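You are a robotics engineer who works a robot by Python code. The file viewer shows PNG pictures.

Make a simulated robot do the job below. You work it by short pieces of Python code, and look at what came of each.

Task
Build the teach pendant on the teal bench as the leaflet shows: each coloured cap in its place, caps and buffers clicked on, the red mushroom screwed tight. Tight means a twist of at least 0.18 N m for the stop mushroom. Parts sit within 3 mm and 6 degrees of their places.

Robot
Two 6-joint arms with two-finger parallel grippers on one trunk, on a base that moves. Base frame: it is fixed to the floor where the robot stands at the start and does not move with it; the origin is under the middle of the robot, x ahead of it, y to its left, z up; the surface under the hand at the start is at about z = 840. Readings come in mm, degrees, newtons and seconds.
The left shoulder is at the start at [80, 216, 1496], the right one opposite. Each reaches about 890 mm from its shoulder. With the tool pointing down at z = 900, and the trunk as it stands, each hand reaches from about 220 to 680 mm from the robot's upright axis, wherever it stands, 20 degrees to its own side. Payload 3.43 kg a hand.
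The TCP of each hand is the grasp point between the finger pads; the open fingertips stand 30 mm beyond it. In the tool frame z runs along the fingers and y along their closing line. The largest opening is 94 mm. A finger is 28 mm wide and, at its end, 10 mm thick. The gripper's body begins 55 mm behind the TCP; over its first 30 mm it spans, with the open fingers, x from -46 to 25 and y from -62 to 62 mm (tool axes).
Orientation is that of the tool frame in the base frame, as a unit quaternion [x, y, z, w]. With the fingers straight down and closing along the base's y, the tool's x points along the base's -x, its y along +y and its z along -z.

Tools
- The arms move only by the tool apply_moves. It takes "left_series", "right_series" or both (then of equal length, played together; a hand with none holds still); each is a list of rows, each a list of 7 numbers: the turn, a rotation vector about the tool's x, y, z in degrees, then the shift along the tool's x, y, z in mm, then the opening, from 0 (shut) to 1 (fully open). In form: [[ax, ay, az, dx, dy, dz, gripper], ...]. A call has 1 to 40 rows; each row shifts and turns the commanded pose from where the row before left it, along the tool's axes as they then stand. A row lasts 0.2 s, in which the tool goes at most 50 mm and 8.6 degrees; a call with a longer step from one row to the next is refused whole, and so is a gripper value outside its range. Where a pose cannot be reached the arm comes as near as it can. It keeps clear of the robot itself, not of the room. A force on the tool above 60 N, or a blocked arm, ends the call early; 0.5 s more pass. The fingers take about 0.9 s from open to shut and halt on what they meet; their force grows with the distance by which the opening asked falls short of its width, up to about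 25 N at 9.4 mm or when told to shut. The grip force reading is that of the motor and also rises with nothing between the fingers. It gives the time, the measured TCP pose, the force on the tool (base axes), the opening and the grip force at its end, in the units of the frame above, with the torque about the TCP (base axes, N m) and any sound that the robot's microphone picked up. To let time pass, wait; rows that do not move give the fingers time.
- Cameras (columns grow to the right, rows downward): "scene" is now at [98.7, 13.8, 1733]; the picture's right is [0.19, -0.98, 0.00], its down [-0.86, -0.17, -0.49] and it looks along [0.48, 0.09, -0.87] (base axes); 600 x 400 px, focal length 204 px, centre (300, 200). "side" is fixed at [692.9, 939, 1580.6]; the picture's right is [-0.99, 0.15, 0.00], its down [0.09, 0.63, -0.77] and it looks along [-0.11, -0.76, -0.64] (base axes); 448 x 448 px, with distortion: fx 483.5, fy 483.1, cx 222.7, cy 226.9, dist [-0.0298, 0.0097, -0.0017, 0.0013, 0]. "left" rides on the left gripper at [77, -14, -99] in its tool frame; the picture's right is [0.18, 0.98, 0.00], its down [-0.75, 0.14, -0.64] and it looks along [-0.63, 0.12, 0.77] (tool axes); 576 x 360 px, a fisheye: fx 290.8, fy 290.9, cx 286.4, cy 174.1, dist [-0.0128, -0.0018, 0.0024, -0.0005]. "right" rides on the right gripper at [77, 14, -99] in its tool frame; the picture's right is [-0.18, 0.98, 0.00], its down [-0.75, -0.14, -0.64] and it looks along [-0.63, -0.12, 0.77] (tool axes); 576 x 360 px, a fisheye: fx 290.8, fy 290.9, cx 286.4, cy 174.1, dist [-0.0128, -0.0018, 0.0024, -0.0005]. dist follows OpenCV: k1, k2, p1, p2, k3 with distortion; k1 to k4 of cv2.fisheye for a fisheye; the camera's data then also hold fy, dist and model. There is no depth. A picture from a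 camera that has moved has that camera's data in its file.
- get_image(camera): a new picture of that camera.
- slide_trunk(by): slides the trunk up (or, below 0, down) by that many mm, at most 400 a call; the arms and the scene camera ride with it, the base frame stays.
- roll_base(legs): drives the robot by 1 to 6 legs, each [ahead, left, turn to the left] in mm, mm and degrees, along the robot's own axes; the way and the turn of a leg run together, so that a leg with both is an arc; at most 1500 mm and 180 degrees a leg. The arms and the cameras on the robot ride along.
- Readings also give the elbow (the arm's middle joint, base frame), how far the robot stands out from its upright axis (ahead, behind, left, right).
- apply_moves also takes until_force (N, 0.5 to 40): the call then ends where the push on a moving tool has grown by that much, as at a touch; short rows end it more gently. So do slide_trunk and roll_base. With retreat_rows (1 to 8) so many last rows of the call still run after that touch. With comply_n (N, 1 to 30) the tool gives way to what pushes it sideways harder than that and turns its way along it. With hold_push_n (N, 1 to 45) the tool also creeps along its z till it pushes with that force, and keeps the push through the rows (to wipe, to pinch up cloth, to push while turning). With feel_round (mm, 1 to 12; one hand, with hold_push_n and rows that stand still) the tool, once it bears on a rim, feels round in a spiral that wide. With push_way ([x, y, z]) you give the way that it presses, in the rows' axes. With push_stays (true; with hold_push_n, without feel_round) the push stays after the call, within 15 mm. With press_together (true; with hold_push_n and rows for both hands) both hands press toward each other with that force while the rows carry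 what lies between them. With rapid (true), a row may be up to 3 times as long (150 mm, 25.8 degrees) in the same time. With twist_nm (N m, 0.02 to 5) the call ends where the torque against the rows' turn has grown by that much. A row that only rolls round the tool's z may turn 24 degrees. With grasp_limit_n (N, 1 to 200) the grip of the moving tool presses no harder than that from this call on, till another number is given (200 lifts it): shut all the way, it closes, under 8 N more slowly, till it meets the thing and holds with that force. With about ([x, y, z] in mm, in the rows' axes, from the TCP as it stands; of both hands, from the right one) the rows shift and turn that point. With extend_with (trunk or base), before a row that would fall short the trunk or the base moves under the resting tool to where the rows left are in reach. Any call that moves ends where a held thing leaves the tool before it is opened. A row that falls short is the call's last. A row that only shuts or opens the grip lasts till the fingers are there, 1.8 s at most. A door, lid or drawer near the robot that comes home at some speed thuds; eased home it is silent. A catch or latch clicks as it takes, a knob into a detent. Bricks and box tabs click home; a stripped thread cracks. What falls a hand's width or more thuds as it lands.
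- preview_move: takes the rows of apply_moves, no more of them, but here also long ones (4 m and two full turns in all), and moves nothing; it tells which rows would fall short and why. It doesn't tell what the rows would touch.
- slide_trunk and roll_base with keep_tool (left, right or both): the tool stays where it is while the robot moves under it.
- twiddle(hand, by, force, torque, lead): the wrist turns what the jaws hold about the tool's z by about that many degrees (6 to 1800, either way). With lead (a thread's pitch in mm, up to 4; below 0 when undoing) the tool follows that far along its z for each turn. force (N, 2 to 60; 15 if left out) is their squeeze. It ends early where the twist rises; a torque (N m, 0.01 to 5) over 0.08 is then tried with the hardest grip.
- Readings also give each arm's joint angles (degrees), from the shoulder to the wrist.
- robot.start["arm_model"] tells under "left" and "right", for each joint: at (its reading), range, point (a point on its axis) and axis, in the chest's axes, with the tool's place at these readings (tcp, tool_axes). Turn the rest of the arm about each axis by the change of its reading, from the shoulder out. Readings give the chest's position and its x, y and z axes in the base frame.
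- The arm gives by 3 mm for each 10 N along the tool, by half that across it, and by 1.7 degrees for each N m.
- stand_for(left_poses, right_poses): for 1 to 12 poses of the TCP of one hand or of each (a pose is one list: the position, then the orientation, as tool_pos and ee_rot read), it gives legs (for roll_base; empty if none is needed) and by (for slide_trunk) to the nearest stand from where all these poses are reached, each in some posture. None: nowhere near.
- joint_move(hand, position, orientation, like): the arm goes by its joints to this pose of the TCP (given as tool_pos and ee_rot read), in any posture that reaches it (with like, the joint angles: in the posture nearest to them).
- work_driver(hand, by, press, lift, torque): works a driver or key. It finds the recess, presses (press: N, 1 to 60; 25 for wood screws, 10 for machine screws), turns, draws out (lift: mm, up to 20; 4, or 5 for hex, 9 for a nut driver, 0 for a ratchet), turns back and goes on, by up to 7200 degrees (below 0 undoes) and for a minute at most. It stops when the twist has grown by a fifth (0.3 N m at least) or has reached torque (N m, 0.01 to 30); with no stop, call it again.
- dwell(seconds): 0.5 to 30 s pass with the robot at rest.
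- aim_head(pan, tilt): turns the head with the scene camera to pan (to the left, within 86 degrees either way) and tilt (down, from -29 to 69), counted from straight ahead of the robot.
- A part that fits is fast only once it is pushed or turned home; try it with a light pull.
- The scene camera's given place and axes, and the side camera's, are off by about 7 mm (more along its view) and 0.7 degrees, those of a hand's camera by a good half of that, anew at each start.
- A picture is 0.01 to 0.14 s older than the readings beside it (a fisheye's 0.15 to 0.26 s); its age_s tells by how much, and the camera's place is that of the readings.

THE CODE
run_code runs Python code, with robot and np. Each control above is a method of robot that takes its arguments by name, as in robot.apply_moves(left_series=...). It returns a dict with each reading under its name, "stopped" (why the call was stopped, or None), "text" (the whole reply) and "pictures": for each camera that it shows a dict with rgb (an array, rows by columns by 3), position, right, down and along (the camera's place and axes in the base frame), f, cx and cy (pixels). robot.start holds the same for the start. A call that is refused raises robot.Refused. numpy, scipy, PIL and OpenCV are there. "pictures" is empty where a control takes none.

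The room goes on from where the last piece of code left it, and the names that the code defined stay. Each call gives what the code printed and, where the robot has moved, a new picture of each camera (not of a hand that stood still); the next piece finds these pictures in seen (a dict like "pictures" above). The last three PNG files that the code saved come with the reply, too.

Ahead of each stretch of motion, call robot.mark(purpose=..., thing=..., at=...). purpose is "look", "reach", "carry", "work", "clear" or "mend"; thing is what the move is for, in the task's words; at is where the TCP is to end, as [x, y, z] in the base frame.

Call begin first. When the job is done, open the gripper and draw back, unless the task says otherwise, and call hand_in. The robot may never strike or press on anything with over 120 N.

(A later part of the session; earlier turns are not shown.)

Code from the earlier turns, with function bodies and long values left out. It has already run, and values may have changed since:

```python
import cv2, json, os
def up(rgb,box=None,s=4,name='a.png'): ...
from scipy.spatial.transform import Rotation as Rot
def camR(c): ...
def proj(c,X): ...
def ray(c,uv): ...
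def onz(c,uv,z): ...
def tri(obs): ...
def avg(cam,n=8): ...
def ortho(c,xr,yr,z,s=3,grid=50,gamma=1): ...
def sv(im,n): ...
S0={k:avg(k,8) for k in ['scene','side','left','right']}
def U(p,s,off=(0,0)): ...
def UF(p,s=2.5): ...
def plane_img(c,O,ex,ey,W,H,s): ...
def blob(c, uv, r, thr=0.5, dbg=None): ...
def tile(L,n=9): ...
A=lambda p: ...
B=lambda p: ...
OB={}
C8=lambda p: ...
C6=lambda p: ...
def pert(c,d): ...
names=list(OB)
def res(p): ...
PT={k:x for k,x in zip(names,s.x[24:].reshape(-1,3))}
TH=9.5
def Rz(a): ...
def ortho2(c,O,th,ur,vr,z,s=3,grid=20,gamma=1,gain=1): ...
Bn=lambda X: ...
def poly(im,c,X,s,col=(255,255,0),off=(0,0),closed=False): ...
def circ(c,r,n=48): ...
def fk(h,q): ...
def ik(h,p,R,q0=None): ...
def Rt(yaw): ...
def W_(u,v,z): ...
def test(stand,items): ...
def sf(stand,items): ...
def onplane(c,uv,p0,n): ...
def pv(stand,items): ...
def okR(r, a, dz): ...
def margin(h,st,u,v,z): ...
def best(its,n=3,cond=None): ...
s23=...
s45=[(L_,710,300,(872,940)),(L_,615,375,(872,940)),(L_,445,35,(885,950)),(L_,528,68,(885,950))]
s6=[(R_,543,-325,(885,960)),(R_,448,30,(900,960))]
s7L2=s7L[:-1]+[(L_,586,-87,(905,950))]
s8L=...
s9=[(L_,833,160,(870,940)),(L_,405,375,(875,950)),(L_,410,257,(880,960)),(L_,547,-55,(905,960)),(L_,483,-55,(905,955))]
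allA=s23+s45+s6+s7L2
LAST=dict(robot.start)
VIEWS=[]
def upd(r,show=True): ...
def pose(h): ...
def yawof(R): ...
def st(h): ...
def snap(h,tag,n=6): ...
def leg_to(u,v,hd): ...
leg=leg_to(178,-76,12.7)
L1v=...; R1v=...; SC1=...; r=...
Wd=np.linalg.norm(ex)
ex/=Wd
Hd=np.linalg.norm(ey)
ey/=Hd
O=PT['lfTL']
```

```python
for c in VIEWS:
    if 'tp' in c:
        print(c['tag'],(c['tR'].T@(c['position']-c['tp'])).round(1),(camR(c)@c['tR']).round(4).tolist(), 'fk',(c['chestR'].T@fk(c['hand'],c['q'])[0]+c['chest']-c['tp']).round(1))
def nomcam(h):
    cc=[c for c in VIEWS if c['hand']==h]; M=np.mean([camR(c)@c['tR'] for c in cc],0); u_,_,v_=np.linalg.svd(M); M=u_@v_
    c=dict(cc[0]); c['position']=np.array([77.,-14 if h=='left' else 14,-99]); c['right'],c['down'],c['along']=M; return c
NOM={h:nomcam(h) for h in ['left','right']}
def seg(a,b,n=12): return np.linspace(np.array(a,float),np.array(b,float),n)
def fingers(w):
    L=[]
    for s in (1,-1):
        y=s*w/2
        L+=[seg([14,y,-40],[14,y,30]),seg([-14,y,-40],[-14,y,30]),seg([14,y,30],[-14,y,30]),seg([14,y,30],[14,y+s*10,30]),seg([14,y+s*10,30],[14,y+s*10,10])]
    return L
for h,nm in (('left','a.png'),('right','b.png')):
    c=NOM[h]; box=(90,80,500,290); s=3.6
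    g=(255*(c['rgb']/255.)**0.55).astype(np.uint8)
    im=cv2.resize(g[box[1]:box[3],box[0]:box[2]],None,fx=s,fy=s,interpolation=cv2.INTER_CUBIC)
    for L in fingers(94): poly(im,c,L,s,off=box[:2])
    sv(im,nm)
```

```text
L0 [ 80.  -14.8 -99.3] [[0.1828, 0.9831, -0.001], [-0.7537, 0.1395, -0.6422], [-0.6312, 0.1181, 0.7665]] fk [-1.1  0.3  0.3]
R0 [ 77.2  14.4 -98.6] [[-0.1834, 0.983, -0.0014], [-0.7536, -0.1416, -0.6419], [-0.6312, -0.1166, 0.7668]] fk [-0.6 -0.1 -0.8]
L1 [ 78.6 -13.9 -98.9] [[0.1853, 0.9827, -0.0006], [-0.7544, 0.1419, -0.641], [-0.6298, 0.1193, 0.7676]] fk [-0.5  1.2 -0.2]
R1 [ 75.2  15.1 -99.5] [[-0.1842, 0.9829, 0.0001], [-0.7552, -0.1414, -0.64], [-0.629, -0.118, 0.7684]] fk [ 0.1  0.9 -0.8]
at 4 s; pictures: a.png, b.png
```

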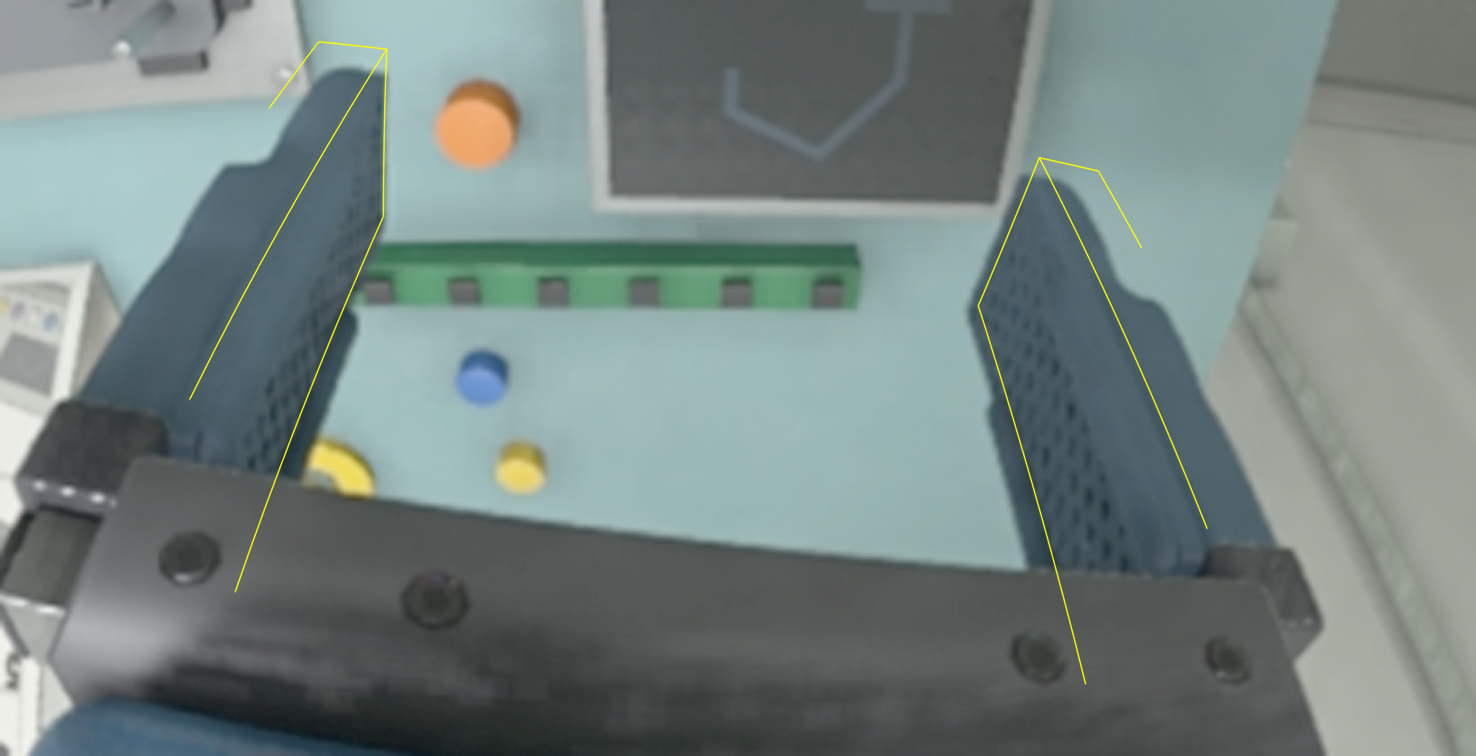

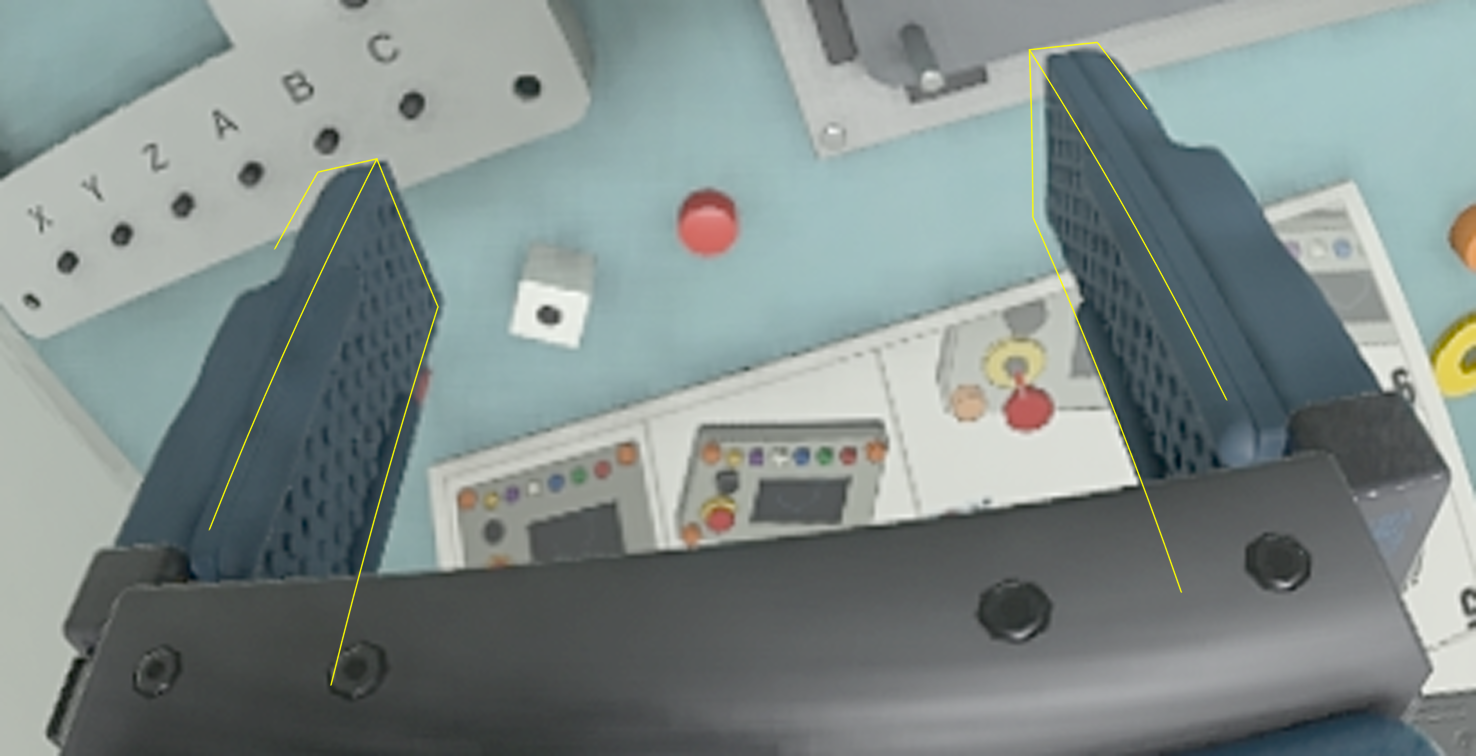

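```python
from scipy.ndimage import map_coordinates, gaussian_filter
import scipy.sparse as sp, scipy.sparse.linalg as spl
RB=Rz(-TH)
class Par(dict):
    used=None
    def __getitem__(s,k):
        if s.used is not None: s.used.add(k)
        return dict.__getitem__(s,k)
Q=Par(); PRI={}; FIX=set()
def par(k,v,sig=100.,mean=None):
    Q[k]=float(v); PRI[k]=(float(v if mean is None else mean),sig)
def vec(k,n=3): return np.array([Q[f'{k}.{i}'] for i in range(n)])
def parv(k,v,sig=100.):
    sig=np.broadcast_to(sig,len(v))
    for i,x in enumerate(v): par(f'{k}.{i}',x,float(sig[i]))
def rv(d):
    x,y,z=np.radians(d); t=np.sqrt(x*x+y*y+z*z)+1e-15; K=np.array([[0,-z,y],[z,0,-x],[-y,x,0]])/t
    return np.eye(3)+np.sin(t)*K+(1-np.cos(t))*K@K
def rz(a): c,s=np.cos(np.radians(a)),np.sin(np.radians(a)); return np.array([[c,-s,0],[s,c,0],[0,0,1.]])
VW={}
for h in ['left','right']: parv('he'+h,np.zeros(6),[2.5]*3+[.3]*3)
parv('hescene',np.zeros(6),[6]*3+[.5]*3); parv('heside',np.zeros(6),[6]*3+[.5]*3)
def addview(c):
    t=c['tag']; VW[t]=c; h=c['hand']
    c['f32']=gaussian_filter(c['rgb'].astype(np.float32),(0.5,0.5,0))
    if h in NOM:
        Rc=camR(c).T@camR(NOM[h]); pc=c['position']-Rc@NOM[h]['position']
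        pf,Rf,_=fk(h,c['q']); pf=c['chestR'].T@pf+c['chest']
        Rm=Rot.from_matrix([c['tR'],c['tR'],Rc]).mean().as_matrix()
        c['P0']=RB@(0.6*c['tp']+0.2*pc+0.2*pf); c['R0']=RB@Rm
        parv('d'+t,np.zeros(6),[.6]*3+[.07]*3)
    else:
        c['P0']=RB@c['position']; c['R0']=RB@camR(c).T
        parv('d'+t,np.zeros(6),[1.2]*3+[.1]*3 if h=='scene' else 1e-3)
    return c
def toolpose(t):
    c=VW[t]; d=vec('d'+t,6); return c['P0']+d[:3], rv(d[3:])@c['R0']
def mk(c,p,R):
    o={k:c[k] for k in ('f','cx','cy','fy','dist','model','rgb') if k in c}; o['position']=p; o['right'],o['down'],o['along']=R.T; return o
def camT(h):
    e=vec('he'+h,6); return NOM[h]['position']+e[:3], rv(e[3:])@camR(NOM[h]).T
def cam(t):
    if t in NOM: return mk(NOM[t],*camT(t))
    c=VW[t]; h=c['hand']; p,R=toolpose(t)
    if h in NOM:
        pc,Rc=camT(h); return mk(c,p+R@pc,R@Rc)
    e=vec('he'+h,6); return mk(c,p+R@e[:3],R@rv(e[3:]))
OBS={}
def ptobs(t,name,uv,sig=0.4,fn=None):
    uv=np.array(uv,float); f=fn or (lambda: vec(name))
    OBS[(t,name)]=lambda: (proj(cam(t),f())-uv)/sig
def solve(it=6,only=None,free=None,verbose=True):
    keys=[k for k in OBS if only is None or only(k)]; deps={}
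    for k in keys:
        Q.used=set(); OBS[k](); deps[k]=[p for p in Q.used if p not in FIX and (free is None or free(p))]; Q.used=None
    ps=sorted(set(p for k in keys for p in deps[k])); ix={p:i for i,p in enumerate(ps)}; n=len(ps)
    for _ in range(it):
        H=np.diag([1/PRI[p][1]**2 for p in ps]); g=np.array([(Q[p]-PRI[p][0])/PRI[p][1]**2 for p in ps]); cost=0
        for k in keys:
            if not deps[k]: continue
            f=OBS[k]; r=np.atleast_1d(f()); J=np.zeros((len(r),len(deps[k])))
            for j,p in enumerate(deps[k]):
                v=Q[p]; Q[p]=v+1e-3; J[:,j]=(f()-r)/1e-3; Q[p]=v
            sc_=getattr(f,'sc',2.0); w=1/(1+(r/sc_)**2); ii=[ix[p] for p in deps[k]]
            H[np.ix_(ii,ii)]+=J.T@(J*w[:,None]); g[ii]+=J.T@(w*r); cost+=np.sum(w*r*r)
        d=-np.linalg.solve(H,g)
        for p,x in zip(ps,d): Q[p]=Q[p]+x
        if np.abs(d).max()<0.01: break
    global SD; Cv=np.linalg.inv(H); SD.update({p:np.sqrt(Cv[i,i]) for p,i in ix.items()})
    if verbose: print('cost',round(cost,1),'n',n,'last step',np.abs(d).max().round(3))
SD={}
def show(*pre):
    for a in pre: print(' '.join(f"{k}={Q[k]:.2f}({SD.get(k,0):.2f})" for k in Q if k==a or k.startswith(a+'.')))
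S0['scene'].update(tag='SC0',hand='scene'); S0['side'].update(tag='SD',hand='side')
for c in [S0['scene'],S0['side'],S0['left'],S0['right'],L1v,R1v,SC1]: addview(c)
m0=dict(scene='SC0',side='SD',left='L0',right='R0')
for k in names:
    parv(k,RB@PT[k])
    for cn,uv in OB[k].items(): ptobs(m0[cn],k,uv,0.4 if cn!='scene' else 0.35)
dbg=[]
for t,ks in {'L1':['ycap','bcap','o1','o2'],'R1':['ycap','bcap','o2'],'SC1':['ycap','bcap','gcap','pcap','o1','o2','o3','o4','mush','yblk']}.items():
    for k in ks:
        c=cam(t); uv=proj(c,vec(k)); rr=dict(o=18,m=24).get(k[0],15) if k!='yblk' else 32
        r=int(rr*c['f']/np.linalg.norm(vec(k)-c['position'])+3); ptobs(t,k,blob(c,uv,r,dbg=dbg))
sv(tile(dbg),'a.png')
ptobs('L1','scrFL',UF((1282,782))); ptobs('L1','pinFL',UF((1391,833))); ptobs('R1','scrFL',UF((229,880))); ptobs('R1','wblk',UF((1284,831))); ptobs('R1','lfBL',UF((510,752)),0.8)
E4=lambda p:U(p,4,(180,120))
ptobs('SC1','lfTL',E4((607,96))); ptobs('SC1','lfTR',E4((1074,220))); ptobs('SC1','lfBL',E4((541,351))); ptobs('SC1','pinFR',E4((654,484)),.6); 
for grp in (['ycap','bcap','gcap','pcap','rcap'],['o1','o2','o3','o4'],['scrFL','scrFR'],['pinFL','pinFR'],['hole1','hole2'],['lfTL','lfTR']):
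    OBS[('same',grp[0])]=(lambda grp: lambda: (lambda z:(z-z.mean())/0.3)(np.array([Q[g+'.2'] for g in grp])))(grp)
# gripper features, symmetric about the closing plane
G36=lambda p:U(p,3.6,(90,80))
parv('gs1',[25,42,-68],20); parv('gs2',[25,24,-68],20); parv('gc',[25,52,-55],20); parv('gtipb',[-13,47,30],[1,.3,.7]); parv('gtipf',[12.5,47,30],[1,.3,.7])
def gf(n,s): return lambda: vec(n)*np.array([1,s,1])
for h,pts in {'left':dict(gs1=[(189,557),(1228,660)],gs2=[(435,600),(1038,657)],gc=[(134,460),(1258,581)],gtipb=[(385,212),(970,313)],gtipf=[(387,73),(1021,176)]),
              'right':dict(gs1=[(157,671),(1277,561)],gs2=[(357,669),(1014,609)],gc=[(122,589),(1330,450)],gtipb=[(444,302),(1047,205)],gtipf=[(386,162),(1045,54)])}.items():
    for n,(a,b) in pts.items():
        sg=0.4 if n.startswith('gs') else 0.8
        ptobs(h,n+'-',G36(a),sg,gf(n,-1)); ptobs(h,n+'+',G36(b),sg,gf(n,1))
solve(10); show('heleft','heright','hescene','heside','gs1','gs2','gc','gtipb','gtipf',*names)
for k in OBS:
    r=OBS[k]()
    if np.abs(r).max()>2: print(k,r.round(1))
```

```text
cost 43.5 n 144 last step 0.007
heleft.0=3.51(0.78) heleft.1=0.22(0.33) heleft.2=-2.67(0.80) heleft.3=-0.13(0.09) heleft.4=-0.02(0.14) heleft.5=0.12(0.10)
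heright.0=-0.94(0.76) heright.1=-1.39(0.30) heright.2=1.41(0.79) heright.3=0.29(0.08) heright.4=-0.07(0.14) heright.5=-0.08(0.09)
hescene.0=-0.45(3.49) hescene.1=-4.08(3.55) hescene.2=17.69(2.14) hescene.3=0.56(0.21) hescene.4=-0.26(0.21) hescene.5=0.15(0.12)
heside.0=0.98(2.85) heside.1=-0.02(2.17) heside.2=4.51(2.12) heside.3=-0.19(0.11) heside.4=-0.28(0.15) heside.5=-0.18(0.12)
gs1.0=23.02(1.09) gs1.1=38.69(0.64) gs1.2=-62.31(0.89)
gs2.0=22.90(1.12) gs2.1=21.28(0.37) gs2.2=-62.22(0.91)
gc.0=21.83(1.23) gc.1=46.77(0.87) gc.2=-53.35(1.08)
gtipb.0=-12.82(0.70) gtipb.1=47.05(0.25) gtipb.2=29.97(0.61)
gtipf.0=12.51(0.68) gtipf.1=47.02(0.25) gtipf.2=29.89(0.61)
ycap.0=817.74(1.27) ycap.1=261.31(0.69) ycap.2=844.36(1.30)
bcap.0=763.62(1.16) bcap.1=250.39(0.65) bcap.2=844.17(1.28)
gcap.0=531.58(0.95) gcap.1=306.51(0.64) gcap.2=844.31(1.31)
pcap.0=483.53(1.20) pcap.1=270.58(1.01) pcap.2=844.34(1.31)
rcap.0=641.23(1.19) rcap.1=-173.26(0.95) rcap.2=844.34(1.30)
o1.0=752.68(1.20) o1.1=152.07(0.75) o1.2=845.84(1.26)
o2.0=642.70(0.99) o2.1=262.82(0.57) o2.2=845.86(1.23)
o3.0=522.70(0.97) o3.1=398.35(0.74) o3.2=845.87(1.28)
o4.0=896.85(1.93) o4.1=-446.88(2.32) o4.2=845.87(1.28)
mush.0=410.45(1.23) mush.1=256.55(1.11) mush.2=852.12(1.84)
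yblk.0=701.58(1.70) yblk.1=-412.03(2.34) yblk.2=850.02(2.18)
scrFL.0=620.52(0.96) scrFL.1=194.23(0.56) scrFL.2=845.79(1.20)
scrFR.0=621.05(1.12) scrFR.1=-119.98(0.81) scrFR.2=845.66(1.25)
pinFL.0=585.73(0.91) pinFL.1=158.99(0.60) pinFL.2=889.76(1.14)
pinFR.0=585.80(1.01) pinFR.1=-84.58(0.69) pinFR.2=889.76(1.18)
wblk.0=646.46(1.14) wblk.1=-237.16(1.14) wblk.2=863.78(1.46)
hole1.0=560.60(1.15) hole1.1=-204.75(1.04) hole1.2=863.19(1.68)
hole2.0=560.52(1.37) hole2.1=-449.43(2.19) hole2.2=863.16(1.69)
lfBL.0=704.03(1.14) lfBL.1=78.47(0.68) lfBL.2=840.95(1.35)
lfTL.0=853.62(1.47) lfTL.1=86.99(0.94) lfTL.2=1102.02(1.18)
lfTR.0=872.47(1.73) lfTR.1=-331.79(1.91) lfTR.2=1102.07(1.23)
('R1', 'lfBL') [-2.5  2.6]
('left', 'gtipb-') [-0.1  2.4]
('left', 'gtipb+') [-0.5 -2.9]
at 4 s; pictures: a.png
```

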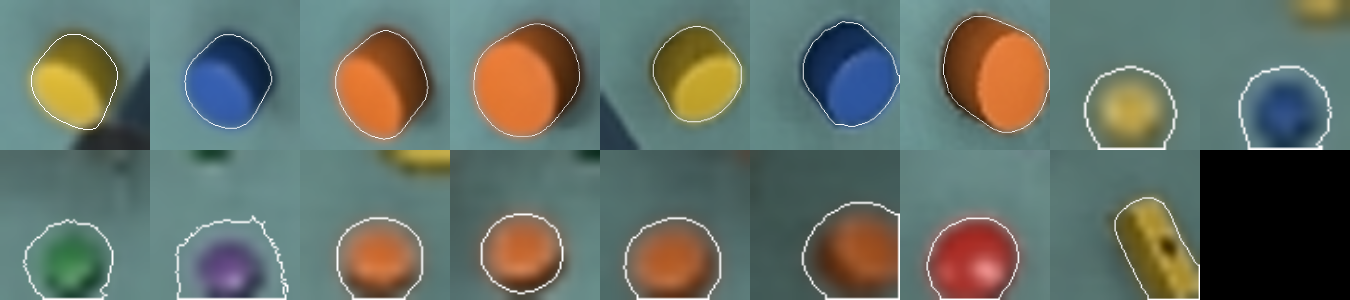

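```python
dbg=[]
for t,ks in {'R1':['ycap','bcap','o2'],'SC1':['ycap','bcap','gcap','pcap','o1','o2','o3','o4','mush','yblk']}.items():
    for k in ks:
        c=cam(t); uv=proj(c,vec(k)); rr=dict(o=18,m=24).get(k[0],15) if k!='yblk' else 32
        r=int(rr*c['f']/np.linalg.norm(vec(k)-c['position'])+3); ptobs(t,k,blob(c,uv,r,dbg=dbg))
solve(10); show('heleft','heright','hescene','ycap','scrFL','pinFL','yblk','o4')
def top(t,ur,vr,z,s=4,grid=20,gamma=0.8,gain=1): return ortho2(cam(t),(0,0),0,ur,vr,z,s,grid,gamma,gain)
sv(np.vstack([top('SD',(390,630),(-130,200),854,4.2,gamma=.7)]),'a.png')
sv(top('R0',(480,640),(-130,200),854,4.2,gamma=.7),'b.png')
sv(top('L0',(440,640),(-130,200),854,4.2,gamma=.7),'c.png')
```

```text
cost 40.4 n 144 last step 0.006
heleft.0=3.51(0.78) heleft.1=0.20(0.33) heleft.2=-2.68(0.80) heleft.3=-0.13(0.09) heleft.4=-0.01(0.14) heleft.5=0.12(0.10)
heright.0=-0.94(0.76) heright.1=-1.37(0.30) heright.2=1.41(0.79) heright.3=0.29(0.08) heright.4=-0.07(0.14) heright.5=-0.07(0.09)
hescene.0=0.13(3.48) hescene.1=-3.65(3.54) hescene.2=18.03(2.13) hescene.3=0.61(0.21) hescene.4=-0.30(0.20) hescene.5=0.18(0.12)
ycap.0=817.77(1.27) ycap.1=261.31(0.69) ycap.2=844.28(1.30)
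scrFL.0=620.52(0.96) scrFL.1=194.22(0.56) scrFL.2=845.78(1.20)
pinFL.0=585.72(0.91) pinFL.1=158.98(0.60) pinFL.2=889.76(1.14)
yblk.0=701.38(1.69) yblk.1=-412.04(2.33) yblk.2=849.91(2.17)
o4.0=896.93(1.93) o4.1=-447.65(2.31) o4.2=845.80(1.28)
at 4 s; pictures: a.png, b.png, c.png
```

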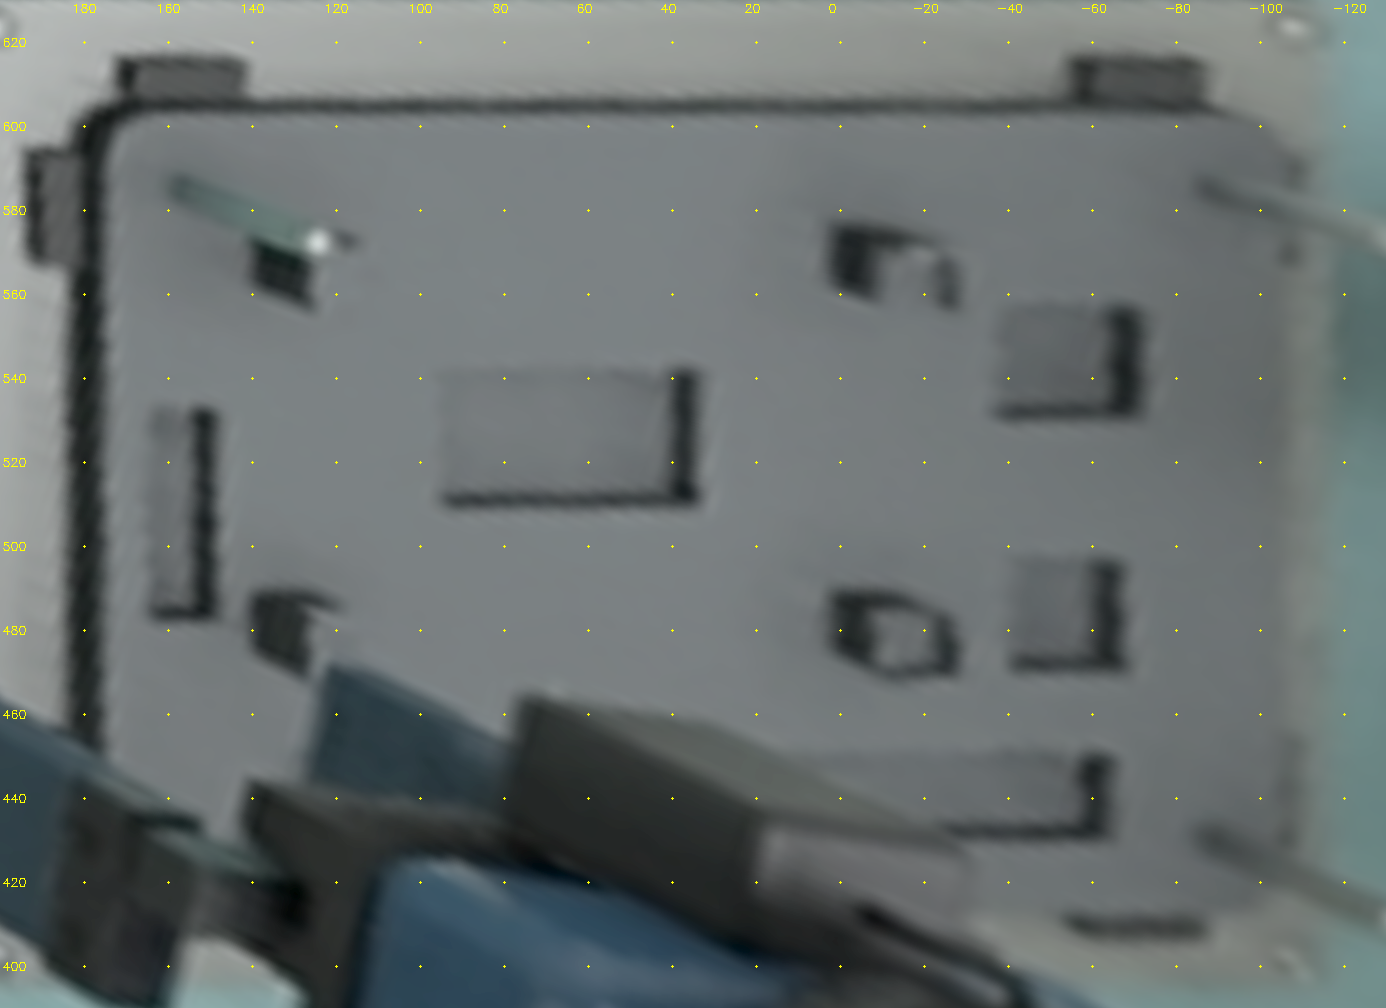

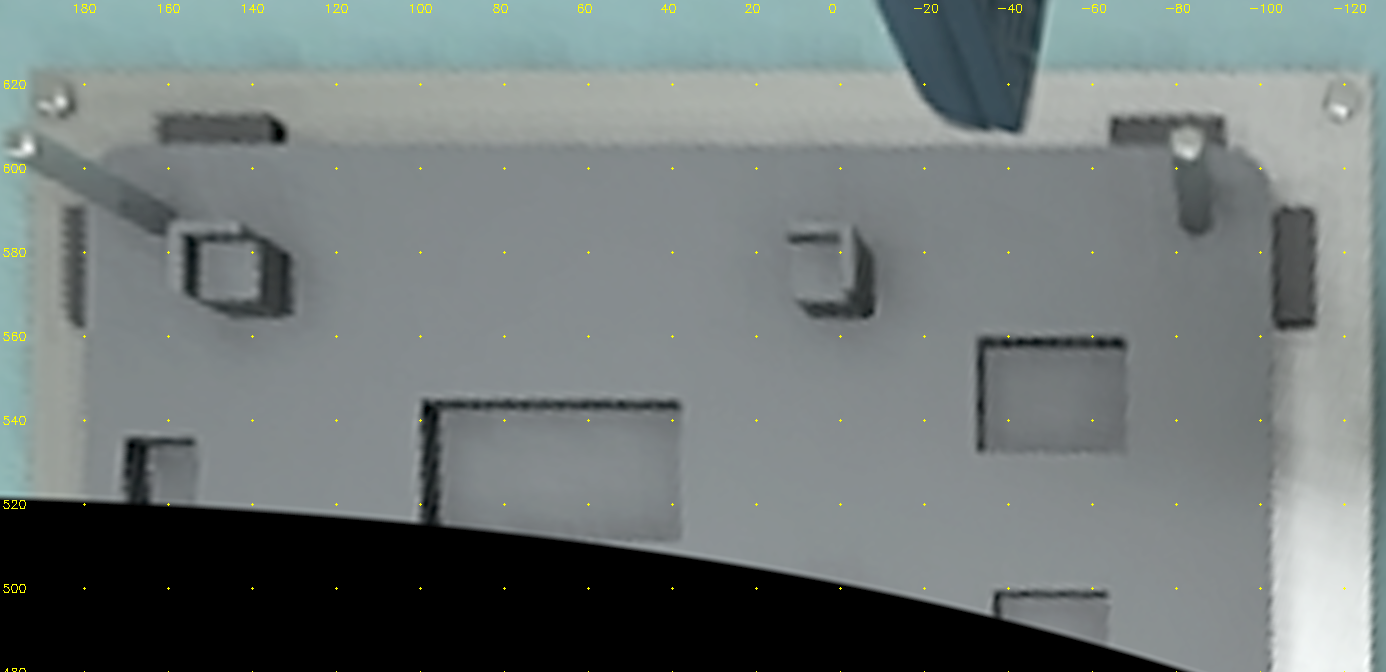

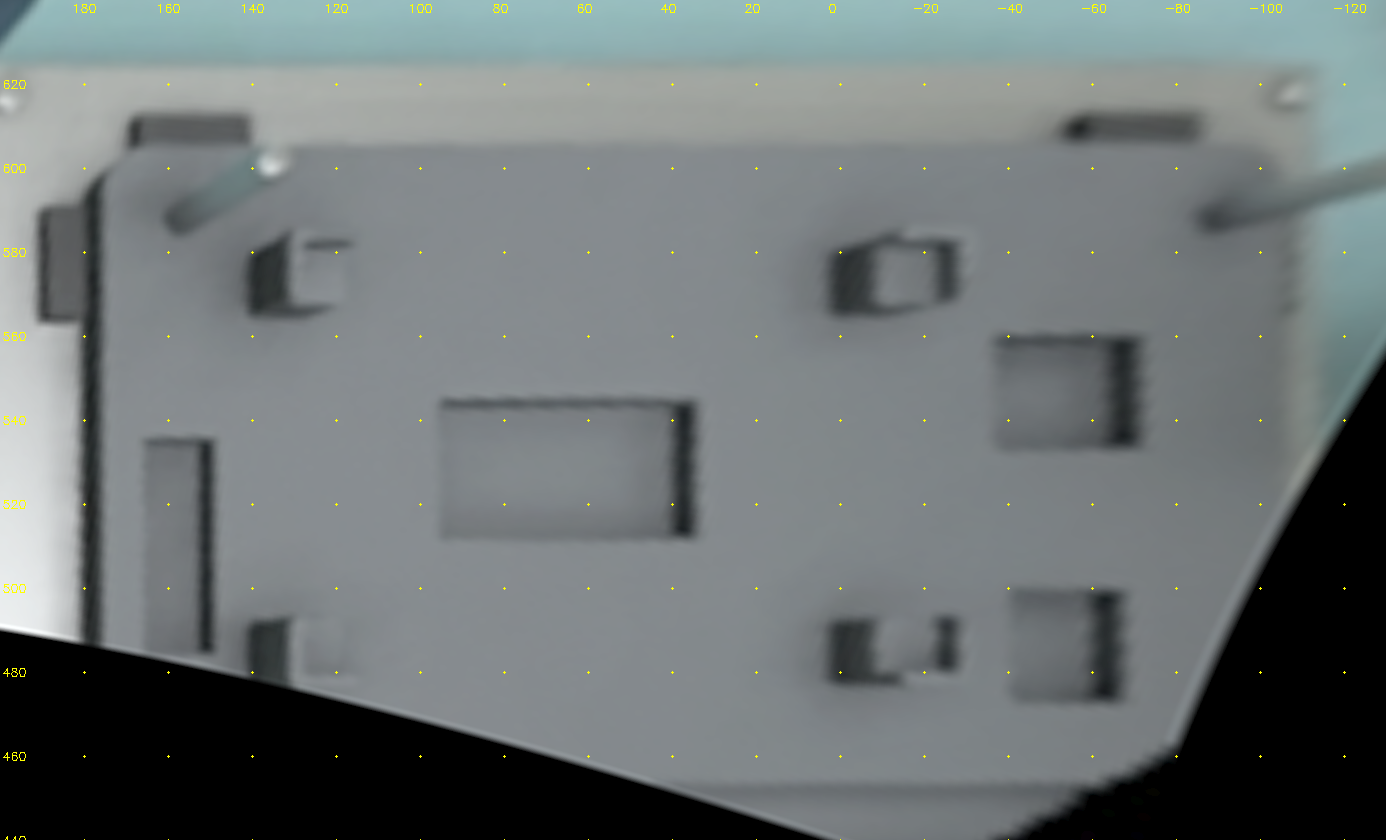

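```python
CUR={}   # name -> function(camera position) -> points (N,3) along an edge
def frame(n): return vec(n,3), rz(Q[n+'.3'])
def loc(n,X):
    p,R=frame(n); return np.asarray(X,float)@R.T+p
def rect_curves(name,fr,fn,m=1.5,n=8):
    # fn -> (ca,cb,ha,hb,z); four sides: F(ar), N(ear), L(eft), R(ight)
    def side(sd):
        def f(cp):
            ca,cb,ha,hb,z=fn(); t=np.linspace(-1,1,n)
            if sd in 'FN': X=np.stack([np.full(n,ca+(ha if sd=='F' else -ha)),cb+t*(hb-m),np.full(n,z)],-1)
            else: X=np.stack([ca+t*(ha-m),np.full(n,cb+(hb if sd=='L' else -hb)),np.full(n,z)],-1)
            return fr(X)
        return f
    for sd in 'FNLR': CUR[name+sd]=side(sd)
def gmask(t):
    c=VW[t]
    if 'mask' in c: return c['mask']
    m=np.zeros(c['rgb'].shape[:2],np.uint8); h=c['hand']
    if h in NOM:
        ct=cam(h); w=c['w']/2
        def hull(X): cv2.fillConvexPoly(m,cv2.convexHull(np.round(proj(ct,np.array(X,float))).astype(np.int32)),1)
        for s in (1,-1):
            hull([[x,s*(w+y),z] for x in(-13.3,13) for y in (0,7.5) for z in (30,10,-10,-30,-53)])
            hull([[x,s*(w+y),z] for x in(-15,15) for y in (1,13) for z in (6,-10,-30,-53)])
        ys=np.linspace(-64,64,40); e=proj(ct,np.stack([np.full(40,21.8),ys,np.full(40,-53.)],-1))
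        cv2.fillPoly(m,[np.round(np.r_[e,[[e[-1,0],360],[e[0,0],360]]]).astype(np.int32)],1)
        yy,xx=np.mgrid[:360,:576]; m[np.hypot(xx-286.4,yy-174.1)>305]=1
        m=cv2.dilate(m,np.ones((5,5),np.uint8))
    c['mask']=m; return m
EDG={}
def measure(t,name,R=3.0,gmin=2.5,sig=0.25,keep=None,ext=None,sign=0):
    c=cam(t); f=CUR[name]; X=f(c['position']); uv=proj(c,X); tg=np.gradient(uv,axis=0); ln=np.linalg.norm(tg,axis=1,keepdims=True); tg/=ln+1e-9; nr=np.stack([-tg[:,1],tg[:,0]],-1)
    im=VW[t]['f32']; Hh,Ww=im.shape[:2]; ss=np.arange(-R-1,R+1.01,0.1); m=gmask(t); idx=[];qs=[]
    for i in range(len(uv)):
        x,y=uv[i]
        if not(3<x<Ww-4 and 3<y<Hh-4) or m[int(round(y)),int(round(x))] or (keep is not None and not keep(i)): continue
        if ext is not None and ext[int(round(y)),int(round(x))]: continue
        hw=min(1.5,ln[i,0]/2); Pp=uv[i]+ss[:,None,None]*nr[i]+np.linspace(-hw,hw,5)[None,:,None]*tg[i]
        pr=cv2.remap(im,Pp[...,0].astype(np.float32),Pp[...,1].astype(np.float32),cv2.INTER_CUBIC).mean(1)
        pr=gaussian_filter(pr,(3,0)); d=np.gradient(pr,0.1,axis=0); g=np.linalg.norm(d,axis=1)
        pk=[j for j in range(10,len(ss)-10) if g[j]>=g[j-1] and g[j]>g[j+1] and g[j]>gmin and (sign==0 or sign*d[j].sum()>0)]
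        if not pk: continue
        j=max(pk,key=lambda j:np.sqrt(g[j])*np.exp(-0.5*(ss[j]/(0.5*R))**2))
        o=0.5*(g[j-1]-g[j+1])/(g[j-1]-2*g[j]+g[j+1]); idx.append(i); qs.append(uv[i]+(ss[j]+0.1*o)*nr[i])
    OBS.pop((t,name),None); EDG.pop((t,name),None)
    if len(idx)<2: return
    idx=np.array(idx); qs=np.array(qs); nn=nr[idx]; sg=sig*np.sqrt(max(1,len(idx)/3))
    def res():
        c=cam(t); return ((proj(c,f(c['position'])[idx])-qs)*nn).sum(1)/sg
    res.sc=0.6/sg; res.sg=sg; OBS[(t,name)]=res; EDG[(t,name)]=qs
def overlay(t,box,s,names=None,extra=(),gamma=0.7,flip=True,pts=True):
    c=cam(t); x0,y0,x1,y1=box; g=(255*(c['rgb']/255.)**gamma).astype(np.uint8)
    im=cv2.resize(g[y0:y1,x0:x1],None,fx=s,fy=s,interpolation=cv2.INTER_CUBIC)
    nm=[k[1] for k in EDG if k[0]==t] if names is None else names
    for n in nm:
        poly(im,c,CUR[n](c['position']),s,off=(x0,y0))
        if pts and (t,n) in EDG:
            for q in EDG[(t,n)]: cv2.circle(im,tuple(np.round(((q+0.5-[x0,y0])*s-0.5)*16).astype(int).tolist()),24,(255,0,255),-1,cv2.LINE_AA,4)
    for X in extra: poly(im,c,X,s,(0,255,255),off=(x0,y0))
    if flip and (t in NOM or VW[t]['hand'] in NOM): im=np.ascontiguousarray(im[::-1,::-1])
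    return im
parv('B',[508,37,856.5,0],[50,50,50,5])
BK=lambda X:loc('B',X)
pk0=dict(pY=(1.5,122,25.5,8),pB=(19.5,29.3,16.5,31),pR=(37.5,-89.3,13.5,17.5),pW=(-22.7,-89.3,13.3,13.5),pS=(-66,0,10,100))
for k,v in pk0.items():
    parv(k,v,3); rect_curves(k,BK,(lambda k:lambda:(*vec(k,4),0))(k),m=2.5,n=8 if k!='pS' else 14)
parv('out',[96,140],3); rect_curves('out',BK,lambda:(0,0,*vec('out',2),0),m=45,n=14)
parv('jig',[0,0,119,163,-12],3); rect_curves('jig',BK,lambda:tuple(vec('jig',5)),m=15,n=14)
parv('pin',[78,122,33.3,3],[2,2,3,.7])
def pinp(sa,sb,z=None): return BK([sa*Q['pin.0'],sb*Q['pin.1'],Q['pin.2'] if z is None else z])
def cyl_sides(name,fc,n=6):
    # fc -> (bottom centre, top centre, radius)
    def side(s):
        def f(cp):
            a,b,r=fc(); X=np.linspace(a,b,n); ax=(b-a)/np.linalg.norm(b-a); d=cp-a; d=d-ax*(d@ax); D=np.linalg.norm(d); d/=D; e=np.cross(ax,d); k=min(r/D,.99)
            return X+r*(k*d+s*np.sqrt(1-k*k)*e)
        return f
    CUR[name+'+']=side(1); CUR[name+'-']=side(-1)
PINS=dict(FL=(1,1),FR=(1,-1),NL=(-1,1),NR=(-1,-1))
for k,(sa,sb) in PINS.items(): cyl_sides('pin'+k,(lambda sa,sb:lambda:(pinp(sa,sb,4),pinp(sa,sb,26),Q['pin.3']))(sa,sb))
OBS[('tie','pinFL')]=lambda:(vec('pinFL')-pinp(1,1))/0.5; OBS[('tie','pinFR')]=lambda:(vec('pinFR')-pinp(1,-1))/0.5
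sides=lambda *ks:[k+s for k in ks for s in 'FNLR']
plan={'R0':sides('pY','pB','pR','pW')+['outF','outR','outL','jigF','jigR','pinFL+','pinFL-','pinFR+','pinFR-'],
      'L0':sides('pY','pB','pR','pW')+['pSF','outF','outL','jigF','jigL','pinFL+','pinFL-','pinFR+','pinFR-'],
      'SD':sides('pY','pB','pR','pW')+['outF','outL','jigF','jigL'],'SC1':['outN','outL','outR','outF','jigN','jigL','jigF']}
for R in (3,2,1.5):
    for t,ns in plan.items():
        for n in ns: measure(t,n,R,gmin=2,sig=0.3)
    solve(5)
show('B','pY','pB','pR','pW','pS','out','jig','pin','heleft','heright')
sv(overlay('R0',(290,0,560,130),5),'a.png'); sv(overlay('L0',(0,0,190,130),7),'b.png'); sv(overlay('SD',(180,180,350,310),8),'c.png')
```

```text
cost 99.5 n 175 last step 0.011
cost 95.6 n 175 last step 0.004
cost 93.8 n 175 last step 0.004
B.0=508.22(0.94) B.1=36.84(0.45) B.2=856.97(1.08) B.3=-0.02(0.09)
pY.0=0.83(0.48) pY.1=121.95(0.27) pY.2=25.62(0.24) pY.3=8.37(0.13)
pB.0=18.84(0.43) pB.1=30.09(0.19) pB.2=16.72(0.14) pB.3=30.53(0.14)
pR.0=36.83(0.44) pR.1=-88.74(0.21) pR.2=13.70(0.11) pR.3=16.78(0.13)
pW.0=-23.00(0.50) pW.1=-88.01(0.29) pW.2=13.73(0.27) pW.3=13.25(0.23)
pS.0=-66.00(0.00) pS.1=0.00(0.00) pS.2=10.00(0.00) pS.3=100.00(0.00)
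out.0=95.84(0.43) out.1=140.07(0.26)
jig.0=0.52(0.47) jig.1=0.28(0.22) jig.2=119.42(0.47) jig.3=164.33(0.32) jig.4=-12.45(0.51)
pin.0=77.55(0.45) pin.1=121.85(0.24) pin.2=32.99(0.52) pin.3=3.89(0.08)
heleft.0=3.56(0.76) heleft.1=0.42(0.29) heleft.2=-2.76(0.79) heleft.3=-0.06(0.07) heleft.4=0.03(0.12) heleft.5=0.19(0.08)
heright.0=-0.83(0.74) heright.1=-1.47(0.26) heright.2=1.41(0.78) heright.3=0.30(0.07) heright.4=-0.09(0.13) heright.5=-0.11(0.08)
at 4 s; pictures: a.png, b.png, c.png
```

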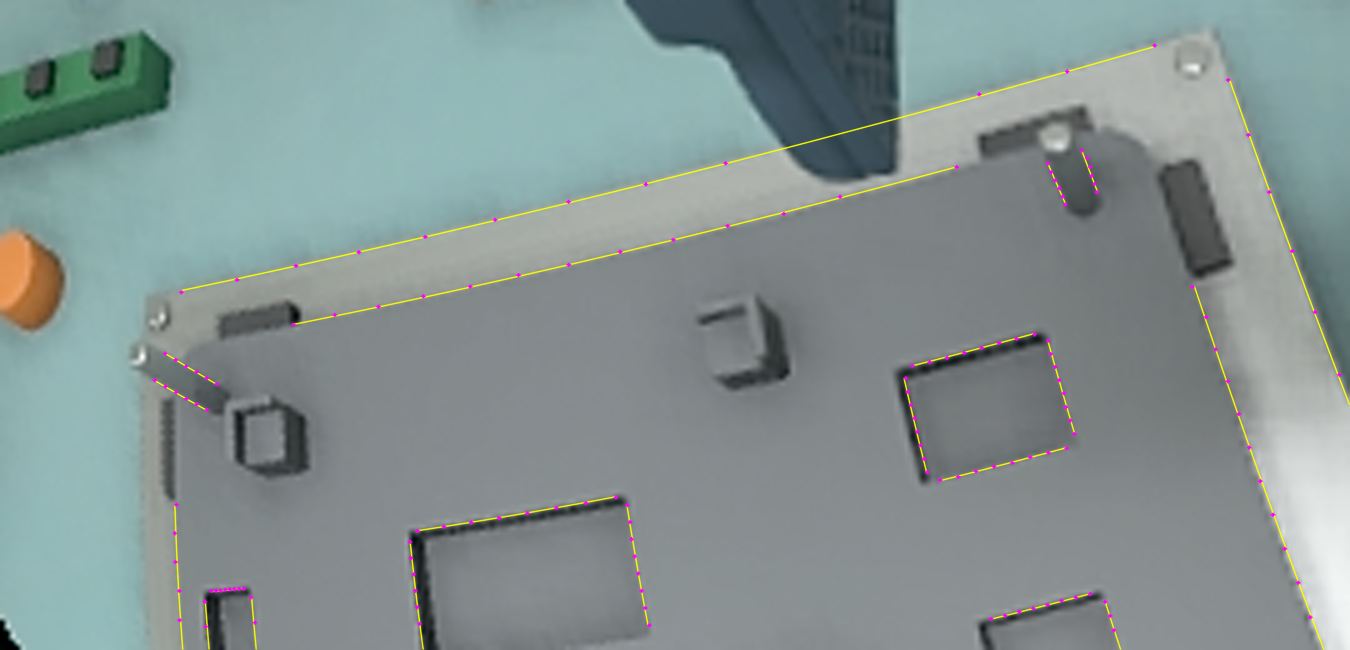

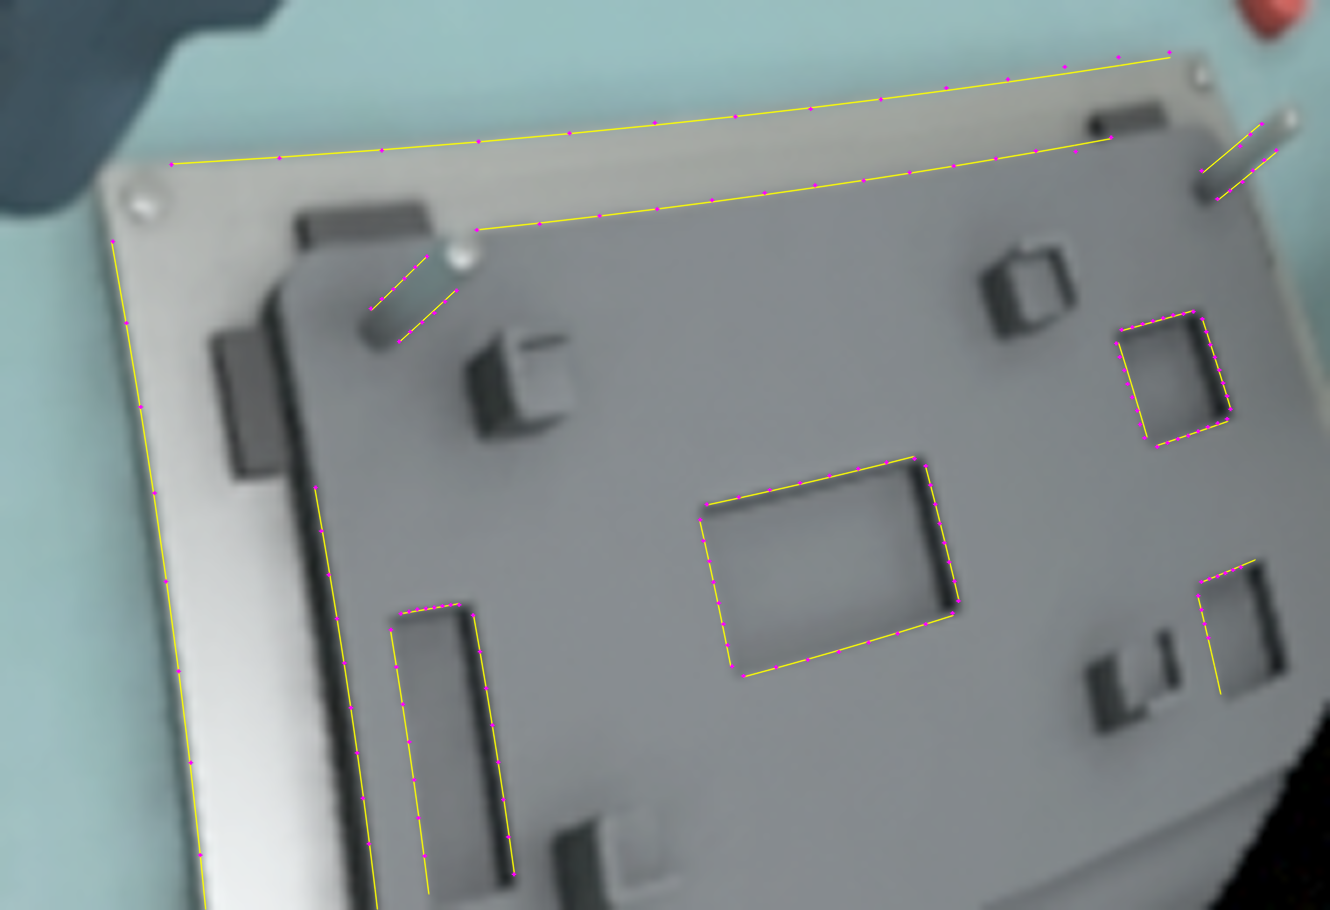

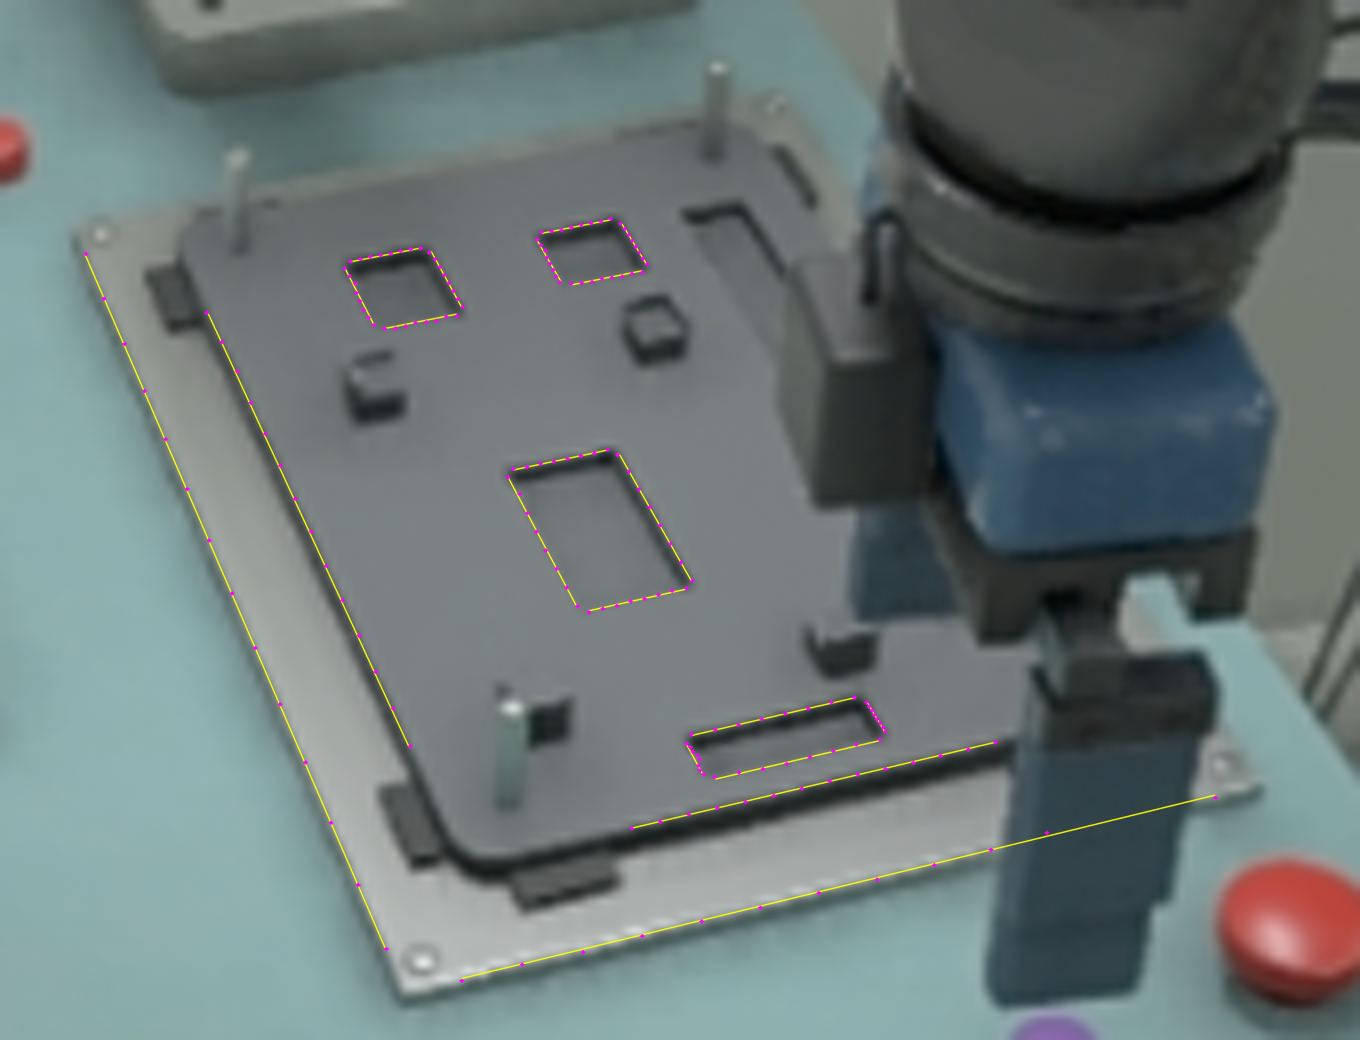

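```python
par('tz',840.2,1.5)
def ontable(n): return lambda X: np.asarray(X,float)@rz(Q[n+'.2']).T+np.array([Q[n+'.0'],Q[n+'.1'],Q['tz']])
def box_curves(name,fr,dim,m=2.5,n=8):
    D=lambda: vec(dim,3)
    rect_curves(name+'t',fr,lambda:(0,0,*D()),m,n); rect_curves(name+'b',fr,lambda:(0,0,*D()[:2],0),m,n)
    for k,(sa,sb) in PINS.items():
        CUR[name+'v'+k]=(lambda sa,sb:lambda cp:(lambda d:fr(np.linspace([sa*d[0],sb*d[1],2.5],[sa*d[0],sb*d[1],d[2]-2.5],6)))(D()))(sa,sb)
def box_vis(name,fr,dim,t,inner=False):
    cp=cam(t)['position']; o=fr([0,0,0]); a=fr([1,0,0])-o; b=fr([0,1,0])-o; d=vec(dim,3); x=(cp-o)@a; y=(cp-o)@b; hh=abs(cp[2]-o[2])
    mg=0.10*hh
    vis=dict(F=x-d[0],N=-x-d[0],L=y-d[1],R=-y-d[1]); out=[]
    for s in 'FNLR':
        if not(0<vis[s]<mg): out.append(name+'t'+s)
        if vis[s]>mg: out.append(name+'b'+s)
    for k in PINS:
        v1,v2=vis[k[0]],vis[k[1]]
        if (v1>mg and v2<0) or (v2>mg and v1<0) or (inner and min(v1,v2)>mg): out.append(name+'v'+k)
    return out
BOX={}
def newbox(n,p,d,sd=3):
    parv(n,p,[20,20,20]); parv(n+'d',d,sd); box_curves(n,ontable(n),n+'d'); BOX[n]=ontable(n)
def fitbox(n,ts,Rs=(3,2,1.5),sig=0.3,**kw):
    for R in Rs:
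        for t in ts:
            for k in [k for k in EDG if k[0]==t and k[1][:len(n)+1] in (n+'t',n+'b',n+'v')]: OBS.pop(k); EDG.pop(k)
            for e in box_vis(n,BOX[n],n+'d',t): measure(t,e,R,sig=sig,**kw)
        solve(5,only=lambda k:k[0] in ts and k[1].startswith(n),free=lambda p:p.startswith(n),verbose=False)
def crop(t,X,r,s=None,size=420,**kw):
    c=cam(t); uv=proj(c,X); rr=int(r*c['f']/np.linalg.norm(X-c['position']))+2; Hh,Ww=c['rgb'].shape[:2]
    x0=int(np.clip(uv[0]-rr,0,Ww-2*rr)); y0=int(np.clip(uv[1]-rr,0,Hh-2*rr))
    return cv2.resize(overlay(t,(x0,y0,x0+2*rr,y0+2*rr),size/(2*rr),**kw),(size,size))
print(onz(cam('SC1'),E4((1006,416)),854),onz(cam('SC1'),E4((904,520)),864),onz(cam('R1'),UF((1396,764)),864),onz(cam('SD'),C6((712,257)),864))
newbox('Yb',[701.4,-412,33],[24.5,7.3,22]); newbox('Bb',[825,-414,18],[15.5,29.5,13]); newbox('Rb',[659,-330,85],[12.5,15.8,24]); newbox('Wb',[646.5,-237,-35],[12.5,12.5,24])
VB=dict(Yb=['SD','SC0','SC1'],Bb=['SC0','SC1'],Rb=['SD','R1','SC1'],Wb=['SD','R0','R1'])
L=[]
for n,ts in VB.items():
    fitbox(n,ts,(2,1.5,1.2)); show(n,n+'d')
    L+=[crop(t,BOX[n]([0,0,10]),45,size=360) for t in ts]
sv(tile(L,4),'a.png')
```

```text
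[ 825.35226084 -411.8334579   854.        ] [ 660.95140333 -326.89036649  864.        ] [ 660.53194606 -326.58400623  864.        ] [ 661.83766871 -326.27155972  864.        ]
Yb.0=701.90(0.23) Yb.1=-410.48(0.33) Yb.2=36.48(1.04)
Ybd.0=24.66(0.22) Ybd.1=8.68(0.29) Ybd.2=21.03(0.36)
Bb.0=824.73(0.65) Bb.1=-413.08(0.46) Bb.2=16.49(1.06)
Bbd.0=15.91(0.38) Bbd.1=29.99(0.38) Bbd.2=15.18(0.98)
Rb.0=658.93(0.13) Rb.1=-328.55(0.31) Rb.2=80.43(0.75)
Rbd.0=12.44(0.22) Rbd.1=15.11(0.12) Rbd.2=24.32(0.32)
Wb.0=646.94(0.10) Wb.1=-237.14(0.15) Wb.2=-36.02(0.55)
Wbd.0=12.77(0.10) Wbd.1=12.80(0.09) Wbd.2=23.22(0.21)
at 4 s; pictures: a.png
```

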